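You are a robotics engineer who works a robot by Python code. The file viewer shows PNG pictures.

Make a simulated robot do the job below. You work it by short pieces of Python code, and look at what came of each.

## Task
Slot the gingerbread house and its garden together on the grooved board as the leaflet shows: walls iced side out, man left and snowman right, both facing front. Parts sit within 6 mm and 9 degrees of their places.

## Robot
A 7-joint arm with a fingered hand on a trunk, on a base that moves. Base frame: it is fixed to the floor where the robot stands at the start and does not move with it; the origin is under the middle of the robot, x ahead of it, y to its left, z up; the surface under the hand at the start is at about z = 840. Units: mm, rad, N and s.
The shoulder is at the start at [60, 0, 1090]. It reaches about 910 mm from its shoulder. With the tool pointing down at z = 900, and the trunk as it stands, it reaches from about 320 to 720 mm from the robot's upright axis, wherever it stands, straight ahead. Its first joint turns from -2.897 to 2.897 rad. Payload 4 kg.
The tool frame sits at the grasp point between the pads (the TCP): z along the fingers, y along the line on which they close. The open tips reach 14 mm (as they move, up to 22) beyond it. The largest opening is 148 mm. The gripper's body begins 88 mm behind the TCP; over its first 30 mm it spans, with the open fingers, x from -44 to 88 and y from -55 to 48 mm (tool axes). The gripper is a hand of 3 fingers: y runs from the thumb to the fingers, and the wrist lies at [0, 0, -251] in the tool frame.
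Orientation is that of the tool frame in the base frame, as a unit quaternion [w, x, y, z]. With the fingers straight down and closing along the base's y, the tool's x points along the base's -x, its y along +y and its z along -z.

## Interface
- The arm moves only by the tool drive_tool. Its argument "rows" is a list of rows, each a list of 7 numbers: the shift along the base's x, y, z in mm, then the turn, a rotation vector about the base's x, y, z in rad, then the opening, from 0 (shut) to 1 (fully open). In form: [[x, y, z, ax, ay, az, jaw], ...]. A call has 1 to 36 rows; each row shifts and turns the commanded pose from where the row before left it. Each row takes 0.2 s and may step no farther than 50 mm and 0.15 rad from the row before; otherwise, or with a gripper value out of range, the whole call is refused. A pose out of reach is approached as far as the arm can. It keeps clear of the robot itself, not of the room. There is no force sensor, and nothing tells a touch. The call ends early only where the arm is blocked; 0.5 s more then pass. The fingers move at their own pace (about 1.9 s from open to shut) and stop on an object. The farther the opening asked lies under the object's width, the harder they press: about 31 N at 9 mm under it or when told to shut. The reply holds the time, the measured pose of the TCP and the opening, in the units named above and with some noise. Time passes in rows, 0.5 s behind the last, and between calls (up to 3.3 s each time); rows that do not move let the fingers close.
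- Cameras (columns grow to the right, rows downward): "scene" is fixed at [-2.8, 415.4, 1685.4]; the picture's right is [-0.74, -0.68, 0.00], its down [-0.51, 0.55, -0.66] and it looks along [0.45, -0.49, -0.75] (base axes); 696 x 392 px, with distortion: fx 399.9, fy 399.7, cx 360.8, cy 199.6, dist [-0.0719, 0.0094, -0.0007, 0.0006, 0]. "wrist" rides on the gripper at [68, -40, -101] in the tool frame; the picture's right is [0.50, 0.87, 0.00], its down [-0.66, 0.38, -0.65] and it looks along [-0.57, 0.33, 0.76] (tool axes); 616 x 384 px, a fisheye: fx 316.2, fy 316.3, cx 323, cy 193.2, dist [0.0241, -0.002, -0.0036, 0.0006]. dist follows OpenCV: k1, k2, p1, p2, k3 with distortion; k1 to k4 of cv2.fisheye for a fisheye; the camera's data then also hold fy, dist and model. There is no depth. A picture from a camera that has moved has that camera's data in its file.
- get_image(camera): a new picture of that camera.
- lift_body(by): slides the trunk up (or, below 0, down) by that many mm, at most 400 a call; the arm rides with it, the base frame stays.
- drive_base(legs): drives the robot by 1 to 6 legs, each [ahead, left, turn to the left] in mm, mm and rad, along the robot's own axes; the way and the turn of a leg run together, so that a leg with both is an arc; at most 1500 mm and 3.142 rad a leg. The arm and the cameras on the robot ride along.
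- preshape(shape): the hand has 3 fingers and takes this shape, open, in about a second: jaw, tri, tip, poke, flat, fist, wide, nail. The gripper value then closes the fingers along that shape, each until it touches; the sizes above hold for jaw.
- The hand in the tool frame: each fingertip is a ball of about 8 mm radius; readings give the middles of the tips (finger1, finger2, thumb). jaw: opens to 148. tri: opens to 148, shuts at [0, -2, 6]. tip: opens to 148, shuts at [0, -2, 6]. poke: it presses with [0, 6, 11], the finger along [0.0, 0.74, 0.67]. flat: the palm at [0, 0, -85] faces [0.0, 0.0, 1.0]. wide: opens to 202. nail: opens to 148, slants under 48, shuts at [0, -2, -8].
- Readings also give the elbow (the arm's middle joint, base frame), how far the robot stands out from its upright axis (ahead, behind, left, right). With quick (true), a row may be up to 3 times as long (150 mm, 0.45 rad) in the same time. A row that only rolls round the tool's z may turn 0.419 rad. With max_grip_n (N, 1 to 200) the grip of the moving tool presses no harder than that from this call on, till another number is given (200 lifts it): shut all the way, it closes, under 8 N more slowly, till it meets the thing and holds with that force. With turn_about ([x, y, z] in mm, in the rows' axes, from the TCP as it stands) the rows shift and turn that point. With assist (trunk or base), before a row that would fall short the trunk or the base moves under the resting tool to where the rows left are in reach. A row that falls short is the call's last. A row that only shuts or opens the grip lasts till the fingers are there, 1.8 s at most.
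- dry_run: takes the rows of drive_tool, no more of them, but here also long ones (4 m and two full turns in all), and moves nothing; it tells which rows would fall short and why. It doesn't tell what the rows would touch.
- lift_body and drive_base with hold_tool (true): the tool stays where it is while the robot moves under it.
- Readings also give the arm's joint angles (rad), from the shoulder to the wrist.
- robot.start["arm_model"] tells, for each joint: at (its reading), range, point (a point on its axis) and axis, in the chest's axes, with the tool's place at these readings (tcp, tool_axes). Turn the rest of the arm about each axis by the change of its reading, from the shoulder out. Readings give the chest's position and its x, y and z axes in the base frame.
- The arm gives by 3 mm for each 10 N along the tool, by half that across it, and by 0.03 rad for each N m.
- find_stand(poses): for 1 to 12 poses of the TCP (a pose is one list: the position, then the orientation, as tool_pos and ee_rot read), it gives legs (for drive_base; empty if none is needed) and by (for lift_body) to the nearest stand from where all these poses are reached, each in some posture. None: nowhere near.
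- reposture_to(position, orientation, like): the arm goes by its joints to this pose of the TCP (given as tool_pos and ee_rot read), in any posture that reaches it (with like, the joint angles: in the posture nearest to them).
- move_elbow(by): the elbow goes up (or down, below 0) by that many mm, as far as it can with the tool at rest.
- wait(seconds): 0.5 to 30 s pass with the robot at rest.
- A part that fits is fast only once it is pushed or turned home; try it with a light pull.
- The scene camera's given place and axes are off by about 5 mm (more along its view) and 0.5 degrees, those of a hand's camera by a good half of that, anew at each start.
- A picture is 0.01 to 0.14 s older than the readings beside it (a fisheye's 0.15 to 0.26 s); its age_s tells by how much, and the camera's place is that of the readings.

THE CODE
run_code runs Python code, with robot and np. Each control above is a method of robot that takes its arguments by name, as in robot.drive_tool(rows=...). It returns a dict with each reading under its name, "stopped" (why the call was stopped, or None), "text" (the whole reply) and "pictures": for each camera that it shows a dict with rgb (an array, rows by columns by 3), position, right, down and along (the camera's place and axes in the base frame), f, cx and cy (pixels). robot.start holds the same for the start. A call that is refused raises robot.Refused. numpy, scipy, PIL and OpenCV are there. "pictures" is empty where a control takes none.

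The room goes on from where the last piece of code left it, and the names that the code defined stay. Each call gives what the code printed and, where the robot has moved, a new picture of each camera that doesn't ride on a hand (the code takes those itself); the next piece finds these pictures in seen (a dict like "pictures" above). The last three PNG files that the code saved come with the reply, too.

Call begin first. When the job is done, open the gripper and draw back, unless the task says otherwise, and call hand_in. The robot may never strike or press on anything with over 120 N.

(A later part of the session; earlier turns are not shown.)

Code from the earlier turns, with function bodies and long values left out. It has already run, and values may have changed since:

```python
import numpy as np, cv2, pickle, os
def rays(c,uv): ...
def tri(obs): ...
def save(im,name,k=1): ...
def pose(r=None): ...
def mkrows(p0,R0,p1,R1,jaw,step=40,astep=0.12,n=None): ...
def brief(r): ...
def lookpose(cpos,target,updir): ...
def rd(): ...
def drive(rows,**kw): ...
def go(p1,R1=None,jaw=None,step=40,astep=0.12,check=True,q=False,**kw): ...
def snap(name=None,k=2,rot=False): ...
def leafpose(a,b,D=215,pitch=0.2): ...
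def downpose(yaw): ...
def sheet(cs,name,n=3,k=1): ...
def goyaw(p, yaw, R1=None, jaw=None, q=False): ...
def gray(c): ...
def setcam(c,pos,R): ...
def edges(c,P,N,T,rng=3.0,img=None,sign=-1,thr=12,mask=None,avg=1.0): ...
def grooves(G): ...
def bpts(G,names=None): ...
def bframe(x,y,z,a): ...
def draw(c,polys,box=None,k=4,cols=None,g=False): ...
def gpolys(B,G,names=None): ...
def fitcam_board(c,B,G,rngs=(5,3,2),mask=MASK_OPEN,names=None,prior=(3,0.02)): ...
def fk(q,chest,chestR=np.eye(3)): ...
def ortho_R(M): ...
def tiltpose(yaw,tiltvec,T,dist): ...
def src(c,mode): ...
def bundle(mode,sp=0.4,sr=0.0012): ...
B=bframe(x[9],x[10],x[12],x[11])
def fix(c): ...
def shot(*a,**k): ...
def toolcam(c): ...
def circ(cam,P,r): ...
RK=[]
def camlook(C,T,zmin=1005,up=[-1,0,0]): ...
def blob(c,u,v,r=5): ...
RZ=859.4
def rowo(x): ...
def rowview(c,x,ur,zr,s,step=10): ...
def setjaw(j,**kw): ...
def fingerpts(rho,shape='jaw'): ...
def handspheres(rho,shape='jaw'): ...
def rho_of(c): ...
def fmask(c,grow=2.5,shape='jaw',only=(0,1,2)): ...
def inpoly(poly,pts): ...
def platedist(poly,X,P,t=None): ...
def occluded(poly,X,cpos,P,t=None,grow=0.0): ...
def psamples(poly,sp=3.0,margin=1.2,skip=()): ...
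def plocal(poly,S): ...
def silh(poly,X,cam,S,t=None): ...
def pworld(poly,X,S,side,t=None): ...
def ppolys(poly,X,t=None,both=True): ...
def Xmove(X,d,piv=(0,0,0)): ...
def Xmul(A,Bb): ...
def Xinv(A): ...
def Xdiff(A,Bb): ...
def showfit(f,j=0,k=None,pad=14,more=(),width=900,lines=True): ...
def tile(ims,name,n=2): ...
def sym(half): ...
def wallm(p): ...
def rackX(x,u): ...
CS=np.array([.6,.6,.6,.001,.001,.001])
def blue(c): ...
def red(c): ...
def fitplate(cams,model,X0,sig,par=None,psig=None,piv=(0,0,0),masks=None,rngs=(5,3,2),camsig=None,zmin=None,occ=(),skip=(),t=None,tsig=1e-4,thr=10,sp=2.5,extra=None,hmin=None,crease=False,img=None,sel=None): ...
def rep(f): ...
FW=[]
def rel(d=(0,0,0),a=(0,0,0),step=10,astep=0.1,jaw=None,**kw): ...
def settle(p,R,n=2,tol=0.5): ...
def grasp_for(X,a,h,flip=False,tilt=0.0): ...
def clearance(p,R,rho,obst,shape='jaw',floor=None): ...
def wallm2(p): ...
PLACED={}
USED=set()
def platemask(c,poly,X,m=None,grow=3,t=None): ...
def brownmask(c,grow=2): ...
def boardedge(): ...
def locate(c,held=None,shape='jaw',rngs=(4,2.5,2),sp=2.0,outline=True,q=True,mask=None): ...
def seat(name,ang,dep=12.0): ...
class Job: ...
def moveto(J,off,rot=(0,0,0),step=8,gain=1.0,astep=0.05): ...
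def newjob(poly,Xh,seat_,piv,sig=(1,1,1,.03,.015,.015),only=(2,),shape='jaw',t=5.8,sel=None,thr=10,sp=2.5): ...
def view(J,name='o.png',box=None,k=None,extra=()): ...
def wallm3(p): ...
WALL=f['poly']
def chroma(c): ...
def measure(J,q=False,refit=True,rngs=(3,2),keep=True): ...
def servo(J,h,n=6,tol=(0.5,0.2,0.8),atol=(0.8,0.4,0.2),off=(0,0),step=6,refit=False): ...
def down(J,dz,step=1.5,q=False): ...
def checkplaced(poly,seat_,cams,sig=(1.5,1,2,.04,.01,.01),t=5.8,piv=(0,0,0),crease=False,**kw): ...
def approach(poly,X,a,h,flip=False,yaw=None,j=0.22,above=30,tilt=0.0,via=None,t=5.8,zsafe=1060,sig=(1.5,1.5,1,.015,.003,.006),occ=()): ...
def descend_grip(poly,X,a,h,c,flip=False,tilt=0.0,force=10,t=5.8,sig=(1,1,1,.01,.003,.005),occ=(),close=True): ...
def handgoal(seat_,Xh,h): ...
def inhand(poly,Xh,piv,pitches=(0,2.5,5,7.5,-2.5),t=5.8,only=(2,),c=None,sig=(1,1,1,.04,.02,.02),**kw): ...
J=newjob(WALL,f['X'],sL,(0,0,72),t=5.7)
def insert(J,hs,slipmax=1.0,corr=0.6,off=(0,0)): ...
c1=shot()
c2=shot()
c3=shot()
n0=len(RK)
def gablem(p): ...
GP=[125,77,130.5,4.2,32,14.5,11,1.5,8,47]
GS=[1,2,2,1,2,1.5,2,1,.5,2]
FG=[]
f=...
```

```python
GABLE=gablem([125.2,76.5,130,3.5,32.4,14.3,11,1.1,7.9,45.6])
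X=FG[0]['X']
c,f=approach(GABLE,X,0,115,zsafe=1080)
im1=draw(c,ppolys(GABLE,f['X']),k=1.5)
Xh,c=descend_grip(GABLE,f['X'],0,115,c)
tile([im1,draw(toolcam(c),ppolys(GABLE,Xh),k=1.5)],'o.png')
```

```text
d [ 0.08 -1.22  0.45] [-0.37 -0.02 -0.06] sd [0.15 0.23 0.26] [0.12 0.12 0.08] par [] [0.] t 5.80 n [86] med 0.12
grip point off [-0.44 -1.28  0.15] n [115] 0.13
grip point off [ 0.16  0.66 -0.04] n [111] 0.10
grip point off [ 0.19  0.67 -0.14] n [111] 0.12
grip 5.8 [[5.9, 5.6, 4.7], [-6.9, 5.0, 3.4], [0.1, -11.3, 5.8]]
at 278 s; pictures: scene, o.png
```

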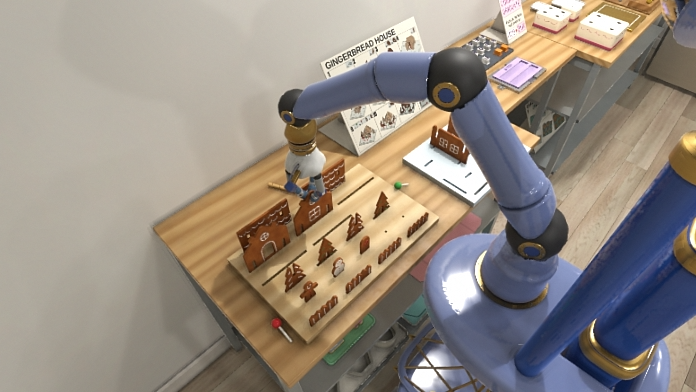

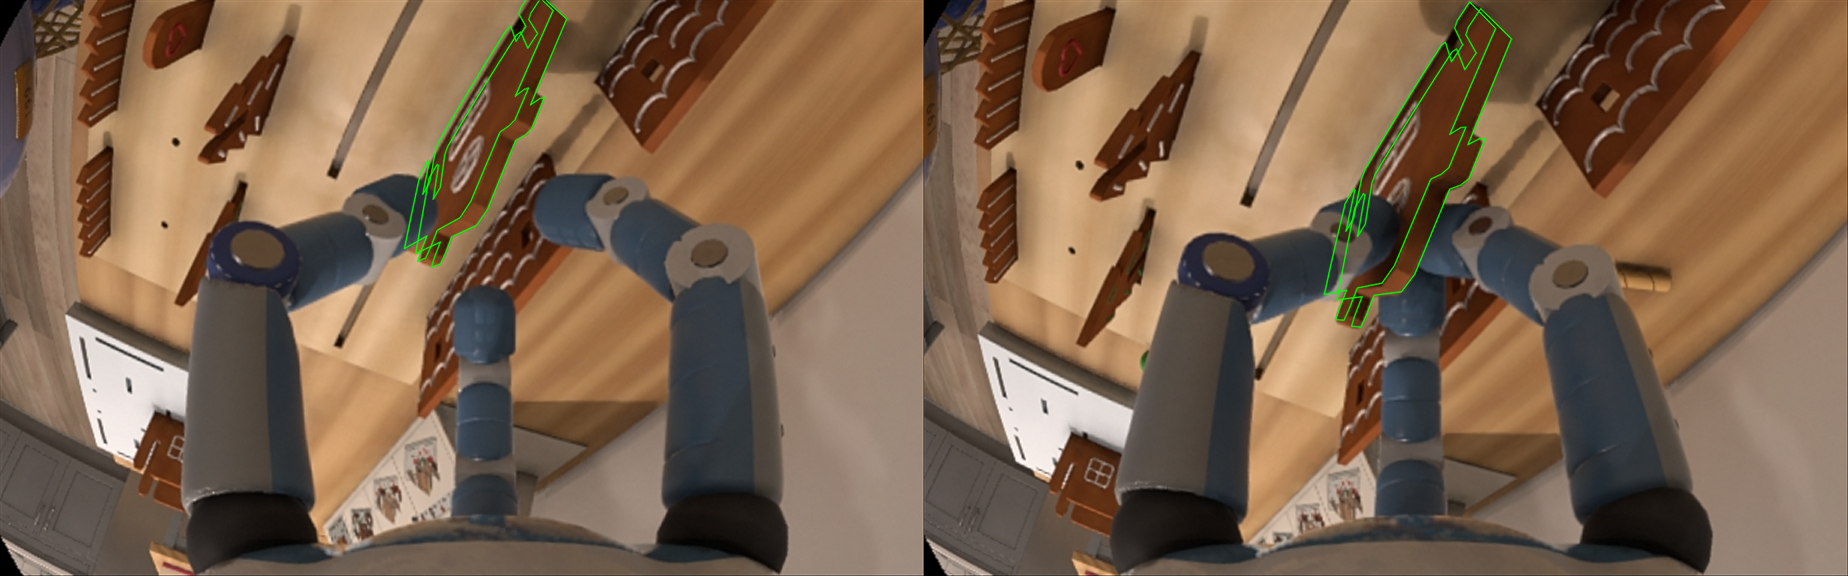

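```python
rel([0,0,20],step=4); rel([0,0,115],step=20)
sB=seat('back',np.pi); H=handgoal(sB,Xh,12+73+35); print(H[0])
goyaw([450,-250,1100],-3.0)
goyaw([340,-440,1095],-1.5*np.pi,H[1])
f=inhand(GABLE,Xh,(0,0,115),t=5.75)
tile([showfit(f,width=900),f['cams'][0]['rgb']],'o.png')
```

```text
[ 466.59 -490.22 1088.23]
t=284 pos [ 449.5 -251.6 1099.8] w 6.7 q [-0.03  0.17 -0.35  1.73  0.07  1.26  1.09] 
t=286 pos [ 339.8 -440.5 1094.6] w 6.7 q [ 0.17  0.23 -0.77  1.72  0.18  1.26  2.21] 
in hand (array([0.31, 7.28, 0.84]), array([ 3.88,  0.07, -0.36])) good 122 of [131] 0.07 sd [0.1  0.07 0.19] [0.03 0.07 0.05]
at 287 s; pictures: scene, o.png
```

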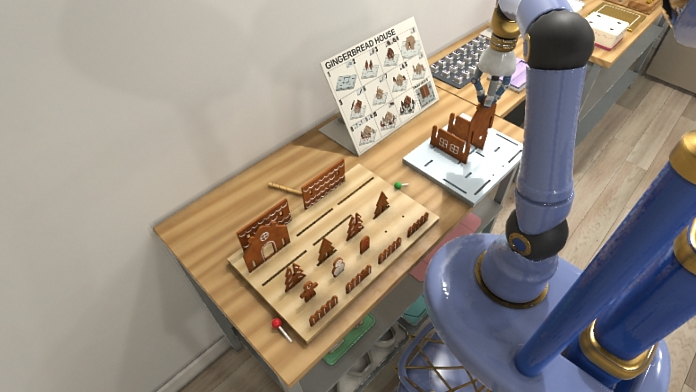

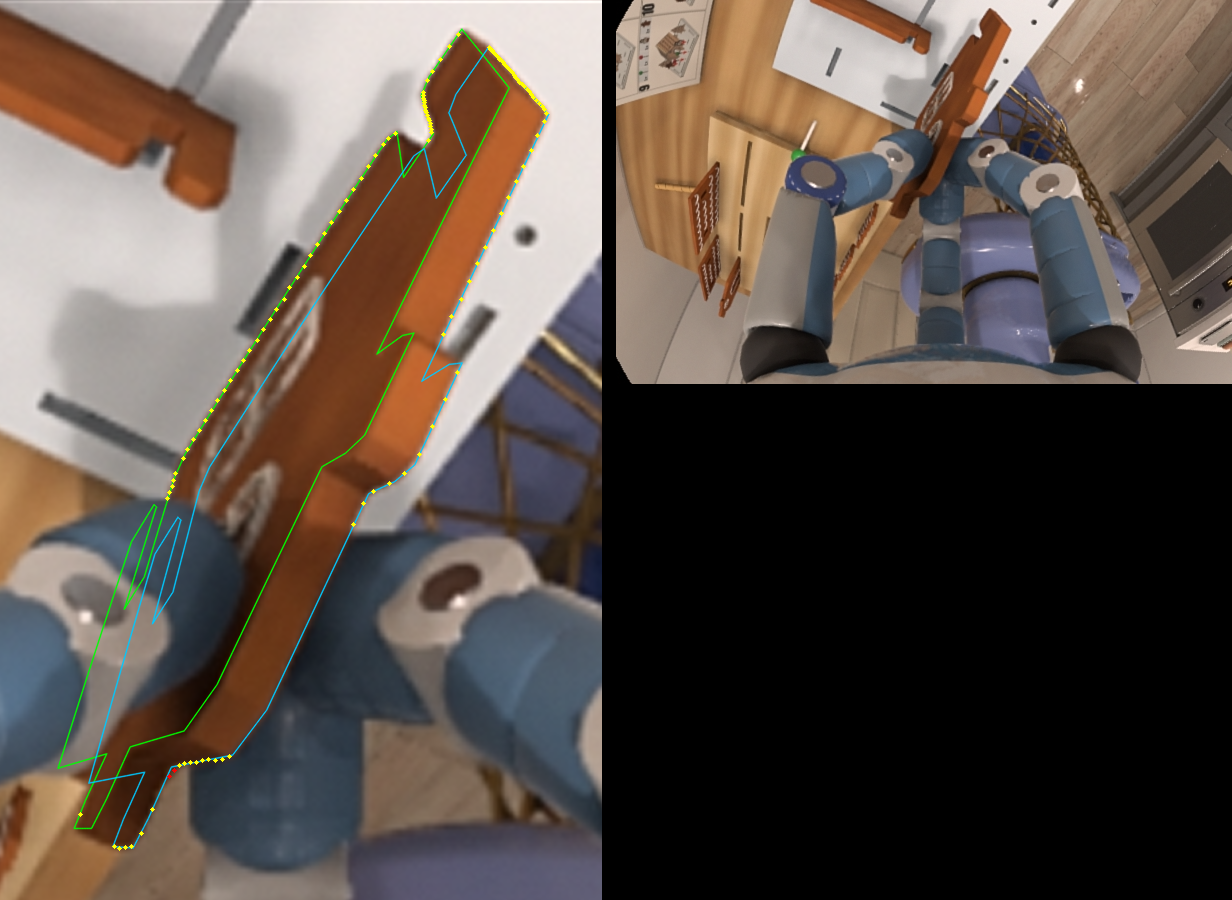

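```python
J=newjob(GABLE,f['X'],sB,(0,0,115),t=5.75)
H=handgoal(sB,J.Xh,85+25); go(H[0],H[1],step=25)
measure(J); moveto(J,[0,0,85+6]); measure(J)
def placedpolys(): return [p for poly,X in PLACED.values() for p in ppolys(poly,Xmul(B,X))]
view(J,extra=placedpolys())
```

```text
t=289 pos [ 466.8 -491.8 1076.2] w 6.7 q [ 0.34  0.61 -0.66  1.26  0.43  1.35  2.19] 
off [ -0.5   -1.08 108.59] [ 0.13 -0.16 -0.25] | slip [-0.03  0.24  0.2 ] [ 0.14 -0.04 -0.05] n 115 0.07 | loc [-0.17  0.05  0.15] 112 0.07
off [ 0.41  0.17 92.35] [ 0.04 -0.06 -0.02] | slip [0.01 0.02 0.02] [ 0.01 -0.01 -0.01] n 116 0.06 | loc [-0.92 -0.3   0.22] 118 0.06
at 291 s; pictures: scene, o.png
```

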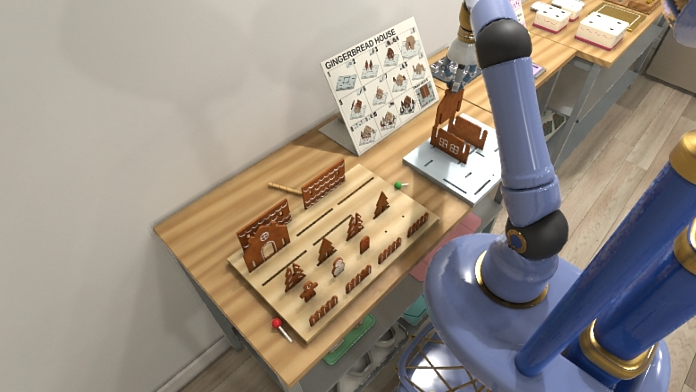

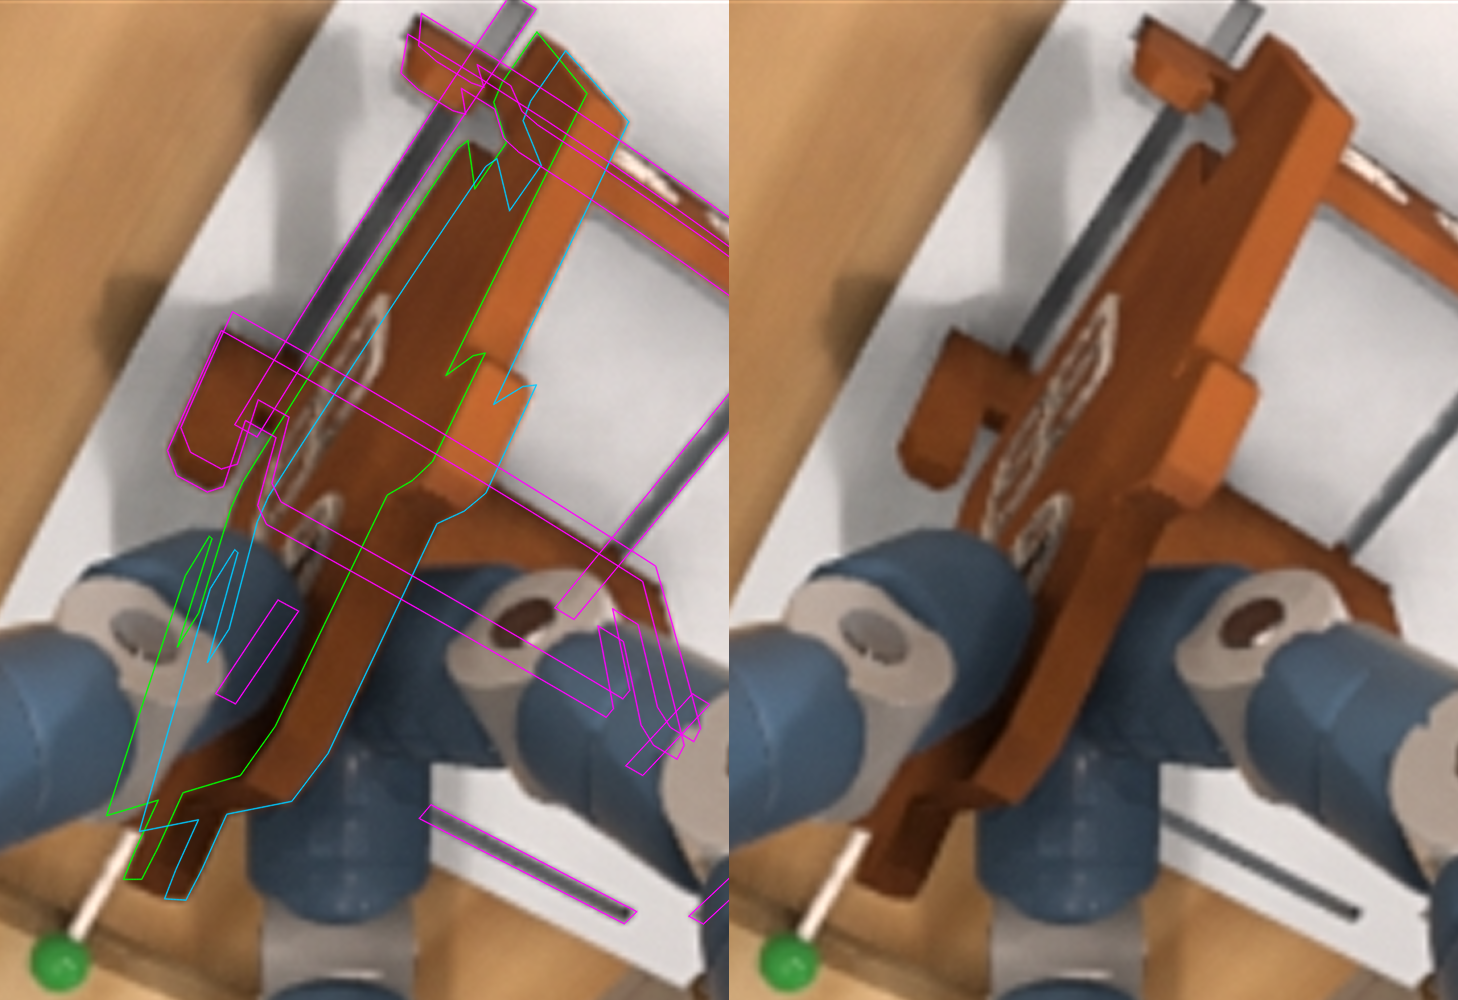

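```python
def insert(J,hs,slipmax=1.0,corr=0.6,off=(0,0),step=2.0,amax=2.5):
    z_ref=J.slip[0][2]
    for h in hs:
        e=J.e; z0=e[0][2]; lat=(np.array(off)-e[0][:2])*corr; lat=np.where(np.abs(lat)>[.25,.12],lat,0)
        rel(J.goal[1]@np.r_[lat,h-z0],step=step); measure(J,keep=False)
        if J.slip[0][2]-z_ref>slipmax or np.abs(J.slip[1]).max()>amax or (J.e[0][2]-h)>1.8: print('halt'); return False
    return True
ok=insert(J,[86,81,76,66,55,47,43,39,35,26,17])
view(J)
```

```text
off [ 0.93  0.67 86.37] [ 0.02 -0.05 -0.  ] | slip [ 0.01  0.01 -0.12] [-0.01 -0.   -0.  ] n 116 0.07 | loc [ 0.91 -0.09 -0.23] 118 0.07
off [ 0.01 -0.43 80.14] [ 0.05 -0.04 -0.03] | slip [ 0.05  0.2  -0.12] [ 0.08 -0.03  0.05] n 115 0.10 | loc [ 0.25 -0.84  0.39] 127 0.06
off [-0.93 -0.01 76.19] [ 0.02 -0.05 -0.04] | slip [ 0.03  0.2  -0.21] [0.07 0.   0.03] n 110 0.09 | loc [-0.09 -0.    0.34] 133 0.06
off [ 0.42  0.73 65.93] [ 0.01 -0.05 -0.03] | slip [ 0.03  0.18 -0.25] [ 0.05 -0.01  0.01] n 108 0.08 | loc [ 0.15 -0.85  0.59] 132 0.08
off [ 0.83 -0.68 55.32] [ 0.02 -0.04 -0.  ] | slip [-0.01  0.11 -0.23] [0.01 0.02 0.04] n 96 0.07 | loc [ 0.06 -0.1   0.68] 133 0.07
off [-0.35 -0.49 46.02] [ 0.03 -0.07 -0.06] | slip [-0.01  0.01 -0.17] [-0.02  0.02 -0.03] n 91 0.09 | loc [ 0.3  -0.25  0.69] 129 0.07
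off [ 0.32 -0.1  43.41] [-0.03 -0.03 -0.03] | slip [-0.01  0.05 -0.19] [-0.01  0.02  0.  ] n 96 0.09 | loc [-0.22  0.15 -0.19] 129 0.07
off [ 0.06  0.87 38.62] [ 0.02 -0.02 -0.01] | slip [-0.04  0.01 -0.27] [-0.03  0.05 -0.03] n 85 0.07 | loc [0.66 0.28 0.41] 128 0.06
off [-0.16 -1.   35.21] [-0.01 -0.03 -0.04] | slip [-0.7  -1.86 -0.04] [-0.96  0.32 -0.15] n 100 0.09 | loc [-0.32  0.29  0.15] 121 0.06
off [-0.13 -0.03 26.73] [ 0.04 -0.05 -0.04] | slip [-0.7  -1.94 -0.21] [-1.    0.38 -0.1 ] n 103 0.10 | loc [0.23 0.05 0.22] 118 0.07
off [ 0.19 -0.18 16.88] [-0.01 -0.04 -0.06] | slip [-0.46 -0.74 -0.25] [-0.43  0.27 -0.21] n 102 0.15 | loc [ 0.48 -0.35  0.95] 117 0.06
at 310 s; pictures: scene, o.png
```

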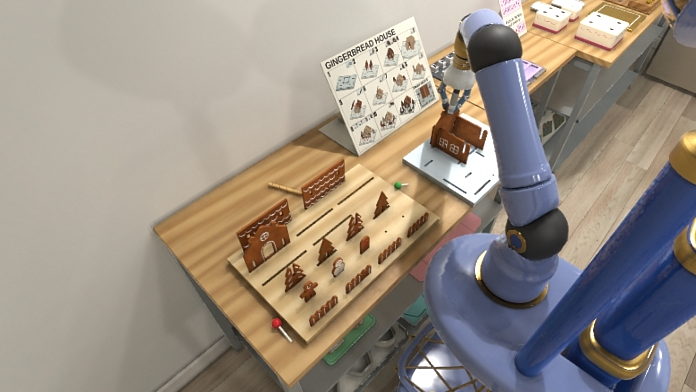

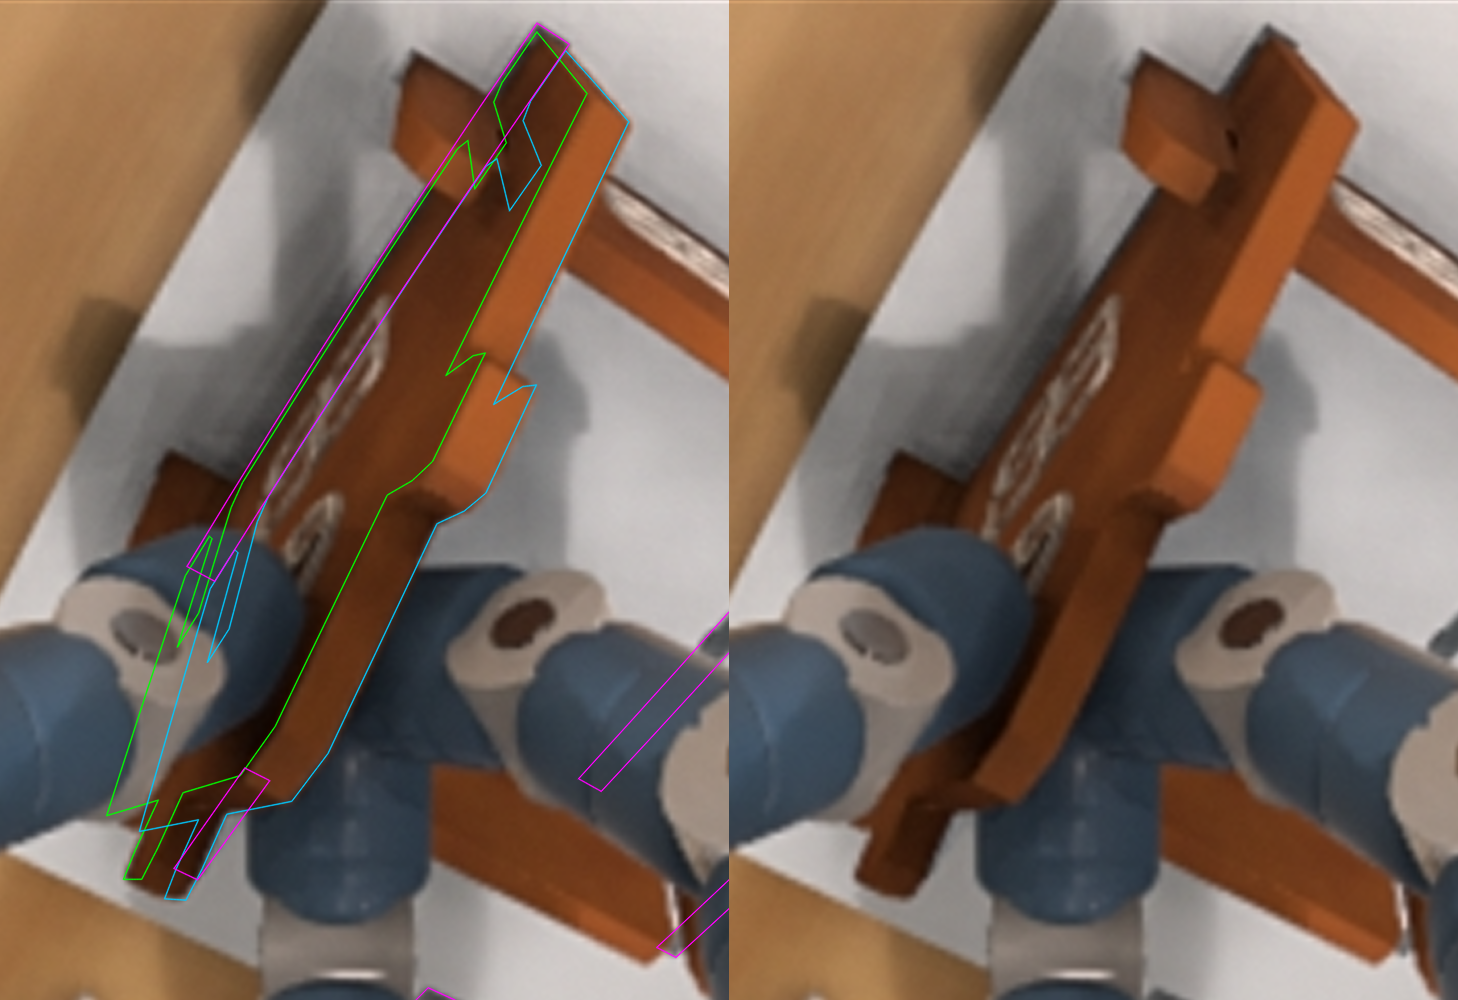

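```python
J.img=chroma; measure(J,keep=False)
ok=insert(J,[13.5,10.5,7.5,4,1.5,-0.3],corr=0.3,slipmax=0.8); print(ok)
view(J)
```

```text
off [ 0.15 -0.21 16.89] [-0.01 -0.04 -0.06] | slip [ 0.11  0.46 -0.53] [ 0.14  0.09 -0.26] n 114 0.11 | loc [ 0.51 -0.39  0.97] 117 0.06
off [ 0.09 -0.43 13.25] [ 0.03 -0.02 -0.04] | slip [ 0.01  0.81 -0.62] [ 0.27  0.16 -0.33] n 84 0.09 | loc [0.2  0.44 0.99] 116 0.07
off [ 0.66  0.12 10.73] [-0.   -0.04 -0.05] | slip [-0.1   0.29 -0.49] [ 0.03  0.18 -0.01] n 80 0.09 | loc [ 0.4  -0.17  0.34] 117 0.06
off [-0.09  0.57  7.48] [ 0.   -0.03 -0.03] | slip [ 0.09  0.01 -0.39] [-0.1   0.07  0.08] n 80 0.09 | loc [-0.14 -0.34  0.27] 114 0.07
off [-0.23  0.34  4.13] [ 0.02 -0.05 -0.06] | slip [ 0.21  0.42 -0.23] [ 0.11 -0.04  0.08] n 78 0.10 | loc [0.52 0.02 0.08] 111 0.07
off [-0.28  0.09  1.58] [ 0.05 -0.04 -0.04] | slip [ 0.12  0.29 -0.27] [0.05 0.03 0.  ] n 73 0.08 | loc [ 0.24  0.36 -0.21] 111 0.07
off [-0.31  0.02  0.29] [-0.01 -0.05 -0.04] | slip [ 0.3   0.39 -0.27] [ 0.1  -0.06 -0.06] n 72 0.09 | loc [-0.07  0.24  0.86] 110 0.07
True
at 318 s; pictures: scene, o.png
```

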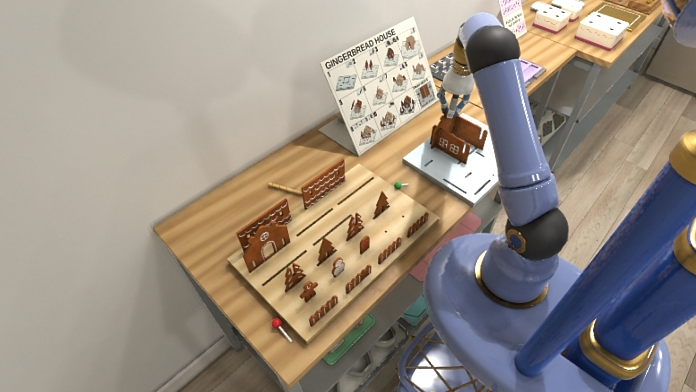

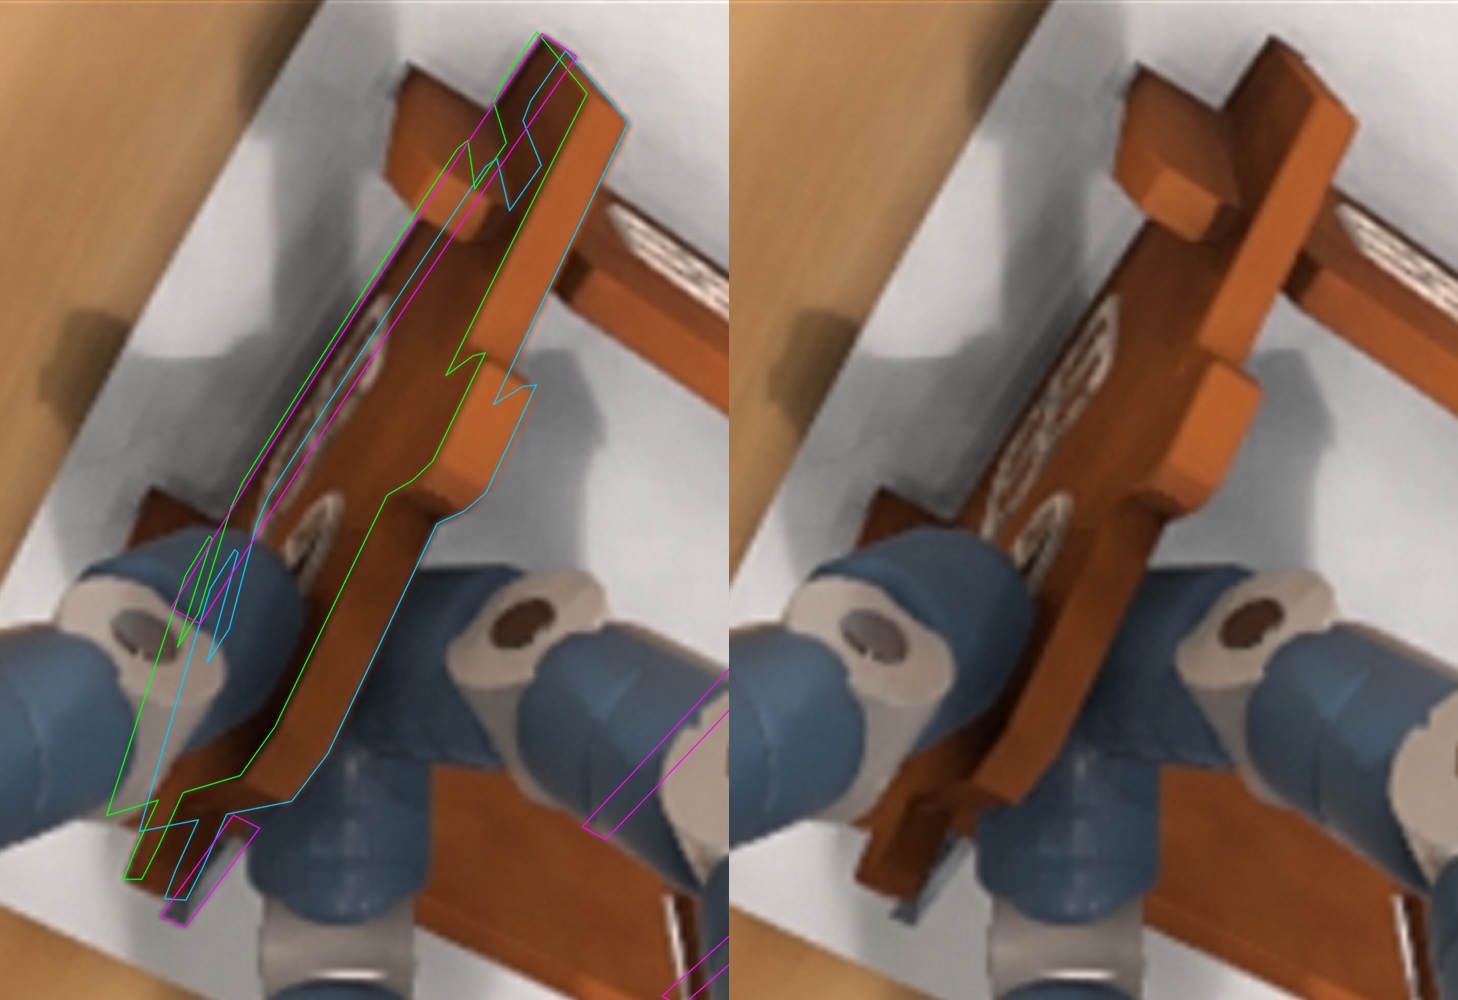

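```python
def release(J,name,j=0.2,side=(0,0,40),up=30,check=True,t=None):
    setjaw(j); c1=shot()
    rel([0,0,up],step=6); c2=shot()
    rel(side,step=15); c3=shot()
    USED.add(name)
    f=checkplaced(J.poly,J.seat,[c1,c2,c3],t=t or J.t); PLACED[name]=(J.poly,Xmul(Xinv(B),f['X'])); return f
down(J,0.8)
f=release(J,'back',side=(25,0,30))
im0=showfit(f,2,width=700)
X=FG[1]['X']
c,f=approach(GABLE,X,0,115,zsafe=1080,via=[([450,-250,1080],-3.0)])
tile([im0,draw(c,ppolys(GABLE,f['X']),k=1.5)],'o.png')
```

```text
off [-0.44  0.02  0.  ] [-0.08 -0.03 -0.06] | slip [0.48 0.31 0.02] [ 0.07 -0.15 -0.09] n 72 0.08 | loc [-0.12  0.19  0.98] 110 0.06
stands at [-0.17  0.3  -0.37] [ 0.06 -0.06 -0.25] n [52, 55, 68] med 0.06 board shift [-0.35  0.02  0.05]
d [ 0.25 -0.82  1.06] [-0.4  -0.01 -0.21] sd [0.16 0.26 0.27] [0.13 0.12 0.09] par [] [0.] t 5.80 n [80] med 0.13
at 333 s; pictures: scene, o.png
```

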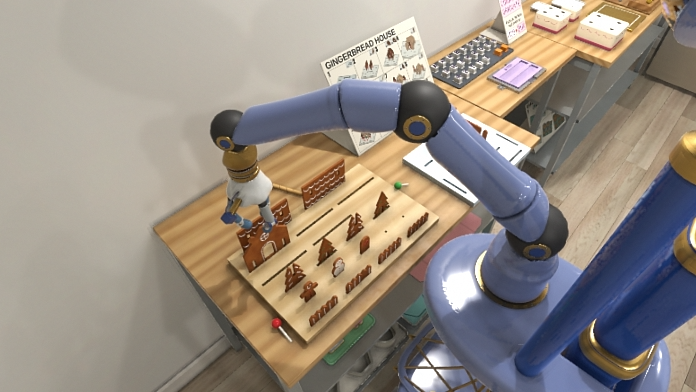

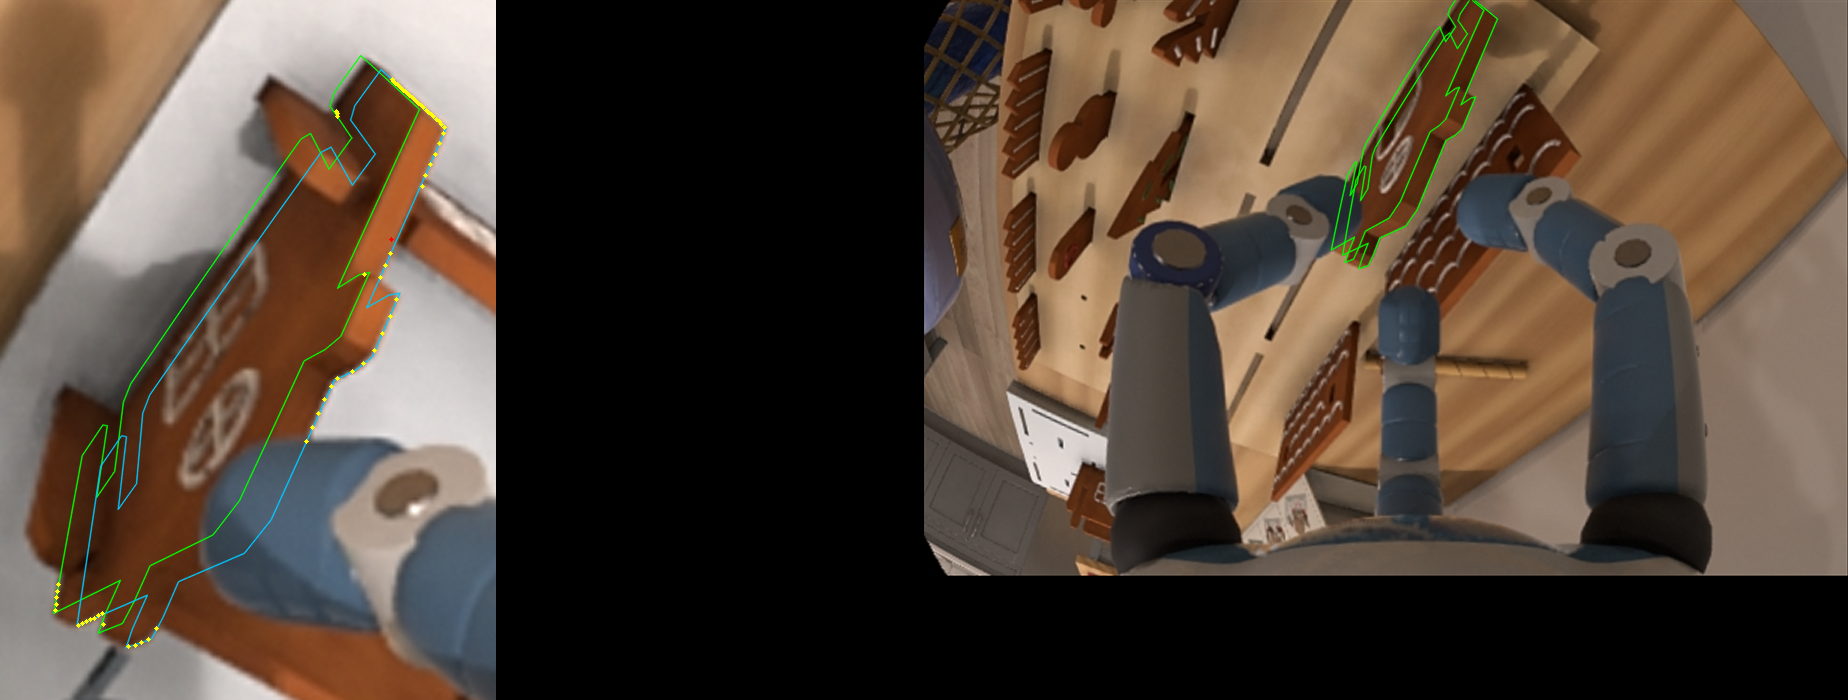

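```python
Xh,c=descend_grip(GABLE,f['X'],0,115,c)
rel([0,0,20],step=4); rel([0,0,110],step=20)
sF=seat('front',0); H=handgoal(sF,Xh,12+73+35); print(H[0])
goyaw([420,-100,1100],-np.pi/2)
goyaw([320,-440,1092],-np.pi/2,H[1])
f=inhand(GABLE,Xh,(0,0,115),t=5.75)
tile([showfit(f,width=900),f['cams'][0]['rgb']],'o.png')
```

```text
grip point off [-0.01  0.21  1.16] n [107] 0.10
grip 5.4 [[6.7, 5.1, 4.8], [-5.9, 5.5, 4.6], [-0.3, -12.2, 5.6]]
[ 373.42 -486.86 1089.53]
t=344 pos [ 420.2 -101.2 1100.4] w 5.4 q [-0.11  0.04 -0.01  1.88  0.    1.23  0.11] 
t=346 pos [ 317.1 -441.3 1093. ] w 5.8 q [ 0.41  0.15 -0.49  1.78  0.07  1.23 -0.89] 
in hand (array([0.51, 4.55, 0.48]), array([ 2.  , -0.44, -0.13])) good 124 of [137] 0.09 sd [0.1  0.07 0.14] [0.03 0.07 0.04]
at 346 s; pictures: scene, o.png
```

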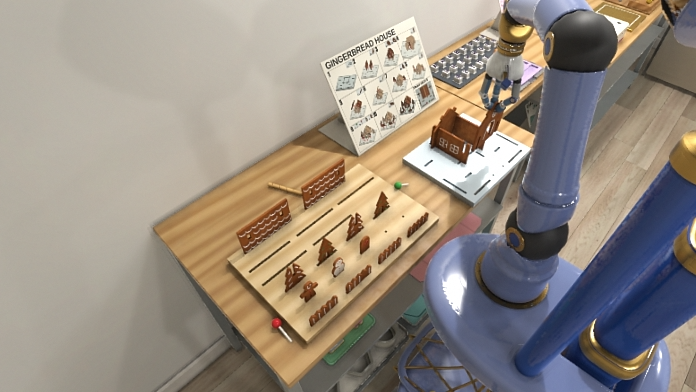

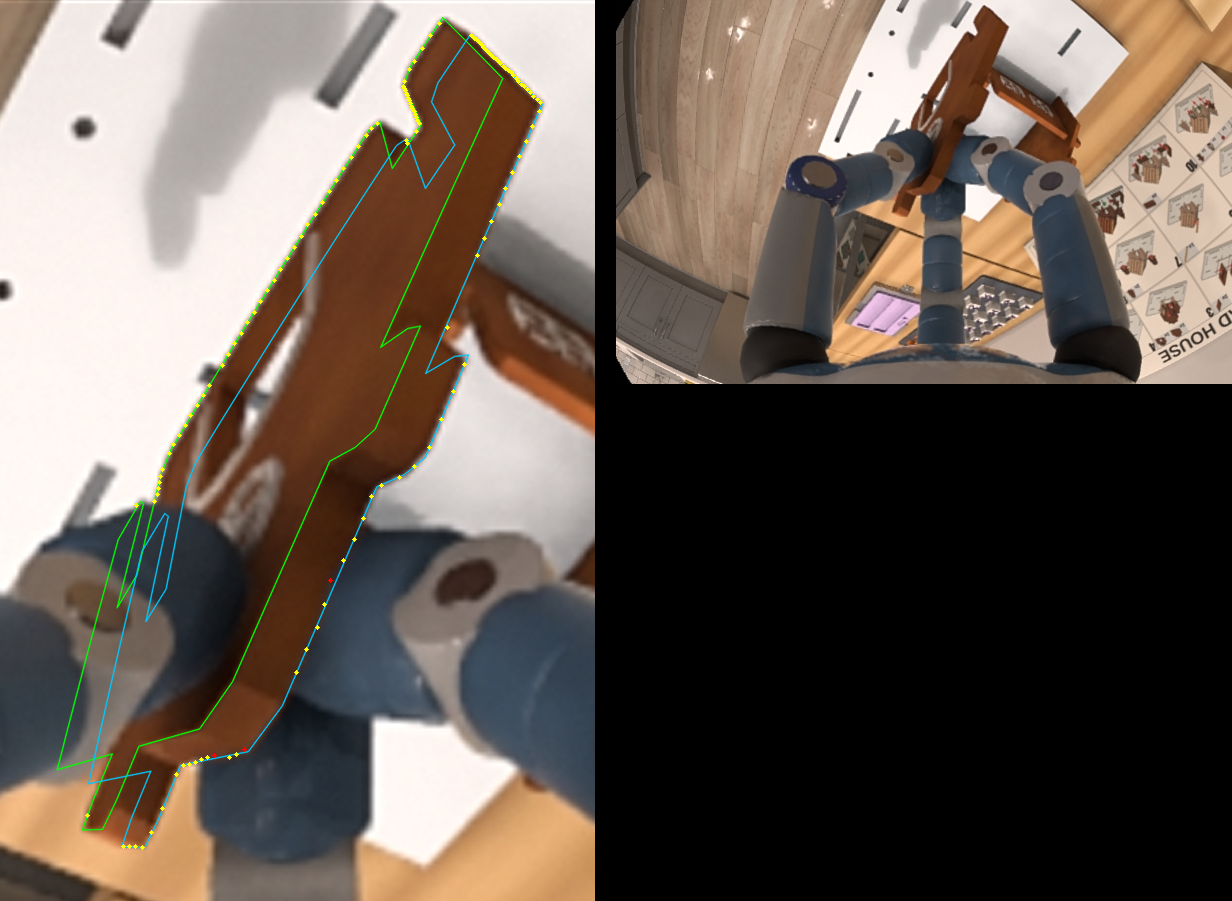

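```python
J=newjob(GABLE,f['X'],sF,(0,0,115),t=5.75)
H=handgoal(sF,J.Xh,85+25); go(H[0],H[1],step=25)
measure(J); moveto(J,[0,0,85+6]); measure(J)
ok=servo(J,85+5,n=3,tol=(.8,.6,1.5)); print(ok)
if ok:
    ok=insert(J,[84,79,70,58,47,42,37],corr=0.35)
    J.img=chroma; measure(J,keep=False)
    if ok: ok=insert(J,[27,16],corr=0.35)
view(J)
```

```text
t=347 pos [ 374.7 -488.3 1077.6] w 5.8 q [ 0.47  0.42 -0.47  1.49  0.16  1.32 -0.92] 
off [ -0.76   3.08 108.53] [ 0.39 -0.07  0.17] | slip [0.04 0.15 0.07] [ 0.08 -0.04 -0.01] n 113 0.07 | loc [ 0.75  0.69 -0.07] 85 0.07
off [-1.21 -0.81 91.86] [-0.34 -0.1  -0.36] | slip [0.03 0.14 0.05] [ 0.07 -0.02  0.02] n 114 0.07 | loc [0.38 0.22 0.32] 77 0.06
off [-0.32 -0.12 89.4 ] [-0.27 -0.08 -0.34] | slip [0. 0. 0.] [0. 0. 0.] n 114 0.07 | loc [-0.07  0.27  0.3 ] 76 0.05
off [-0.21 -0.14 90.05] [-0.26 -0.07  0.16] | slip [0. 0. 0.] [0. 0. 0.] n 114 0.07 | loc [-0.08  0.3   0.87] 78 0.08
True
off [ 0.01  0.21 84.71] [-0.28 -0.02  0.2 ] | slip [-0.04  0.02 -0.  ] [0.01 0.03 0.01] n 118 0.07 | loc [ 0.65  0.34 -0.4 ] 73 0.07
off [-0.72  0.1  78.57] [-0.28 -0.06  0.17] | slip [-0.02  0.03  0.02] [ 0.02  0.   -0.  ] n 108 0.08 | loc [-0.55 -0.12 -0.08] 74 0.06
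off [ 0.46  0.53 69.64] [-0.3  -0.06  0.17] | slip [ 0.01  0.15 -0.  ] [ 0.08 -0.01  0.01] n 117 0.09 | loc [0.27 1.14 0.35] 75 0.07
off [ 0.41  0.67 58.27] [-0.26 -0.1   0.15] | slip [0.01 0.15 0.03] [ 0.09 -0.01 -0.02] n 112 0.06 | loc [-0.61  0.18  0.81] 74 0.08
off [ 0.28  0.69 46.2 ] [-0.29 -0.07  0.16] | slip [0.01 0.28 0.04] [ 0.16  0.01 -0.03] n 103 0.09 | loc [ 0.87 -0.14  0.74] 77 0.08
off [ 1.02  0.08 42.76] [-0.27 -0.06  0.17] | slip [-0.07  0.11 -0.04] [ 0.06  0.08 -0.01] n 91 0.09 | loc [ 0.56  0.52 -0.11] 76 0.09
off [ 0.16 -0.01 37.08] [-0.31 -0.06  0.17] | slip [-0.06  0.06  0.06] [ 0.06  0.04 -0.02] n 84 0.07 | loc [0.3  0.66 0.49] 74 0.07
off [ 0.19 -0.01 37.08] [-0.31 -0.06  0.17] | slip [ 0.15 -0.1   0.24] [ 0.02 -0.1  -0.05] n 108 0.11 | loc [0.31 0.65 0.44] 73 0.07
off [ 0.13 -1.33 26.68] [-0.25 -0.11  0.18] | slip [ 0.05  0.74 -0.22] [ 0.36  0.04 -0.35] n 114 0.15 | loc [-0.09  0.75  0.17] 70 0.07
off [-0.24 -0.11 16.14] [-0.25 -0.14  0.16] | slip [-0.04 -0.15 -0.12] [-0.06  0.08 -0.21] n 114 0.15 | loc [0.55 0.6  0.12] 70 0.08
at 369 s; pictures: scene, o.png
```

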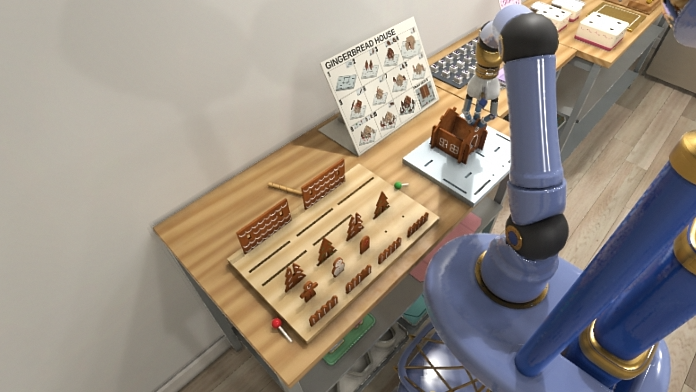

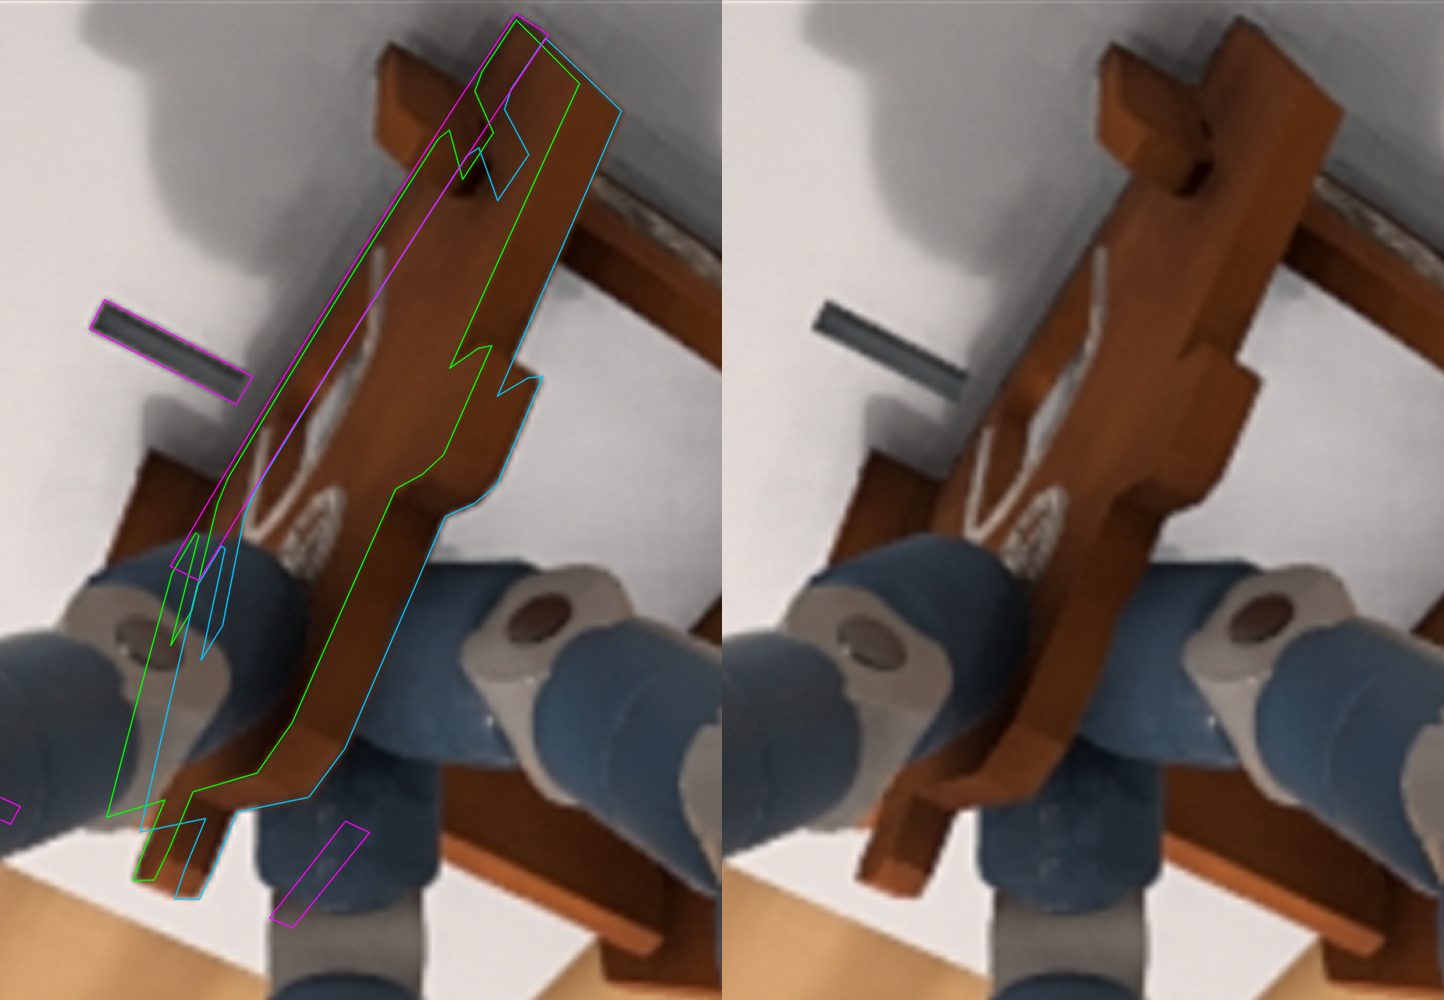

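```python
ok=insert(J,[13.3,10.3,7.5,4,1.5,-0.4],corr=0.3,slipmax=0.8); print(ok)
view(J)
```

```text
off [-0.12  0.11 13.27] [-0.28 -0.14  0.15] | slip [ 0.2  -0.27 -0.18] [-0.15 -0.05 -0.23] n 82 0.15 | loc [0.47 0.93 0.06] 70 0.07
off [ 0.03  0.28 10.35] [-0.26 -0.13  0.16] | slip [ 0.27 -0.52 -0.07] [-0.24 -0.1  -0.49] n 80 0.21 | loc [-0.05  0.88 -0.1 ] 71 0.09
off [0.77 1.02 8.05] [-0.28 -0.08  0.18] | slip [-0.42 -1.06 -0.14] [-0.54  0.25 -0.11] n 78 0.11 | loc [0.02 0.76 0.06] 71 0.07
off [0.25 0.57 3.68] [-0.27 -0.07  0.17] | slip [-0.01 -0.06 -0.24] [-0.07  0.1  -0.13] n 73 0.13 | loc [0.22 0.74 0.61] 71 0.09
off [0.43 0.65 1.24] [-0.23 -0.05  0.18] | slip [-0.03 -0.25 -0.15] [-0.15  0.05 -0.1 ] n 72 0.14 | loc [-0.28 -0.11  0.32] 70 0.07
off [ 0.25 -0.6   0.63] [-0.24 -0.16  0.15] | slip [-0.13  0.28  0.25] [ 0.17  0.09 -0.32] n 72 0.11 | loc [-0.19  0.58  0.78] 70 0.10
True
at 378 s; pictures: scene, o.png
```

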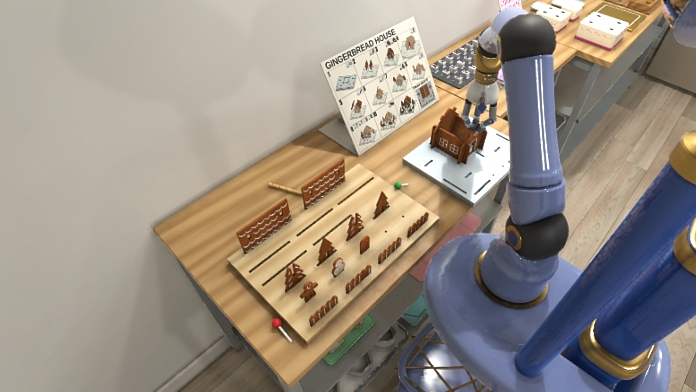

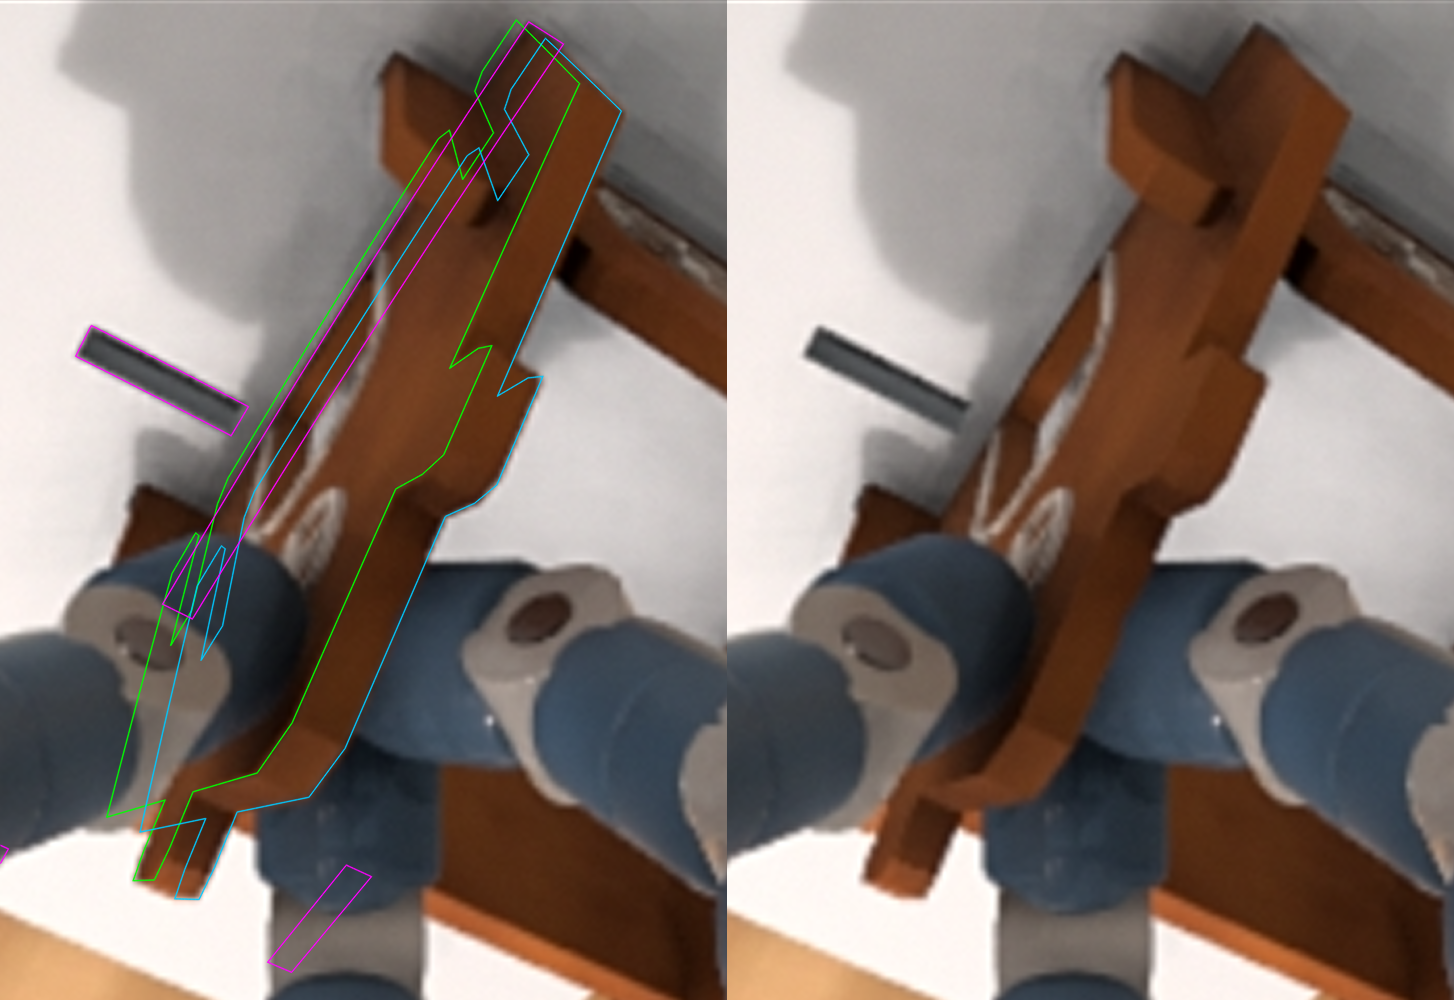

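```python
f=release(J,'front',side=(-25,0,30))
im0=showfit(f,2,width=700)
rel([0,0,40],step=20); setjaw(1)
goyaw([380,-250,1070],-1.0,q=True)
n0=len(RK)
for C,T,zm in [([270,-120,1020],[400,-100,880],950),([265,-10,1010],[390,-10,880],950),([265,90,1010],[390,90,880],950),([265,180,1010],[390,180,880],950),([400,140,1060],[580,140,905],965),([410,-70,1060],[580,-70,905],965)]:
    p,R=camlook(C,T,zmin=zm)
    try: goyaw(p,-0.52,R)
    except RuntimeError as e: print('skip',p,str(e)[:250]); continue
    RK.append(shot())
sheet(RK[n0:],'sheet.png',2,1.5); print(n0,len(RK))
```

```text
stands at [0.12 0.33 0.75] [ 0.02 -0.03 -0.03] n [55, 56, 69] med 0.07 board shift [-0.07 -1.08 -0.41]
t=389 pos [ 353.4 -107.4  972.6] w 147.7 q [-0.03  0.01 -0.04  2.36  0.2   0.76 -1.18] 
t=391 pos [353.  -10.3 965.3] w 147.7 q [-0.27  0.07  0.17  2.3  -0.05  0.72 -0.58] 
t=392 pos [351.9  89.9 966.6] w 147.7 q [-0.45  0.21  0.26  2.12 -0.13  0.79 -0.26] 
t=394 pos [350.8 180.1 964.8] w 147.7 q [-0.64  0.37  0.25  1.89 -0.17  0.87 -0.05] 
t=396 pos [497.  142.9 986.7] w 147.7 q [-0.47  0.52  0.19  1.59 -0.22  0.94 -0.3 ] 
t=398 pos [502.6 -72.3 982.5] w 147.7 q [-0.03  0.33  0.15  1.89 -0.09  0.81 -0.82] 
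11 17
at 399 s; pictures: scene, sheet.png
```

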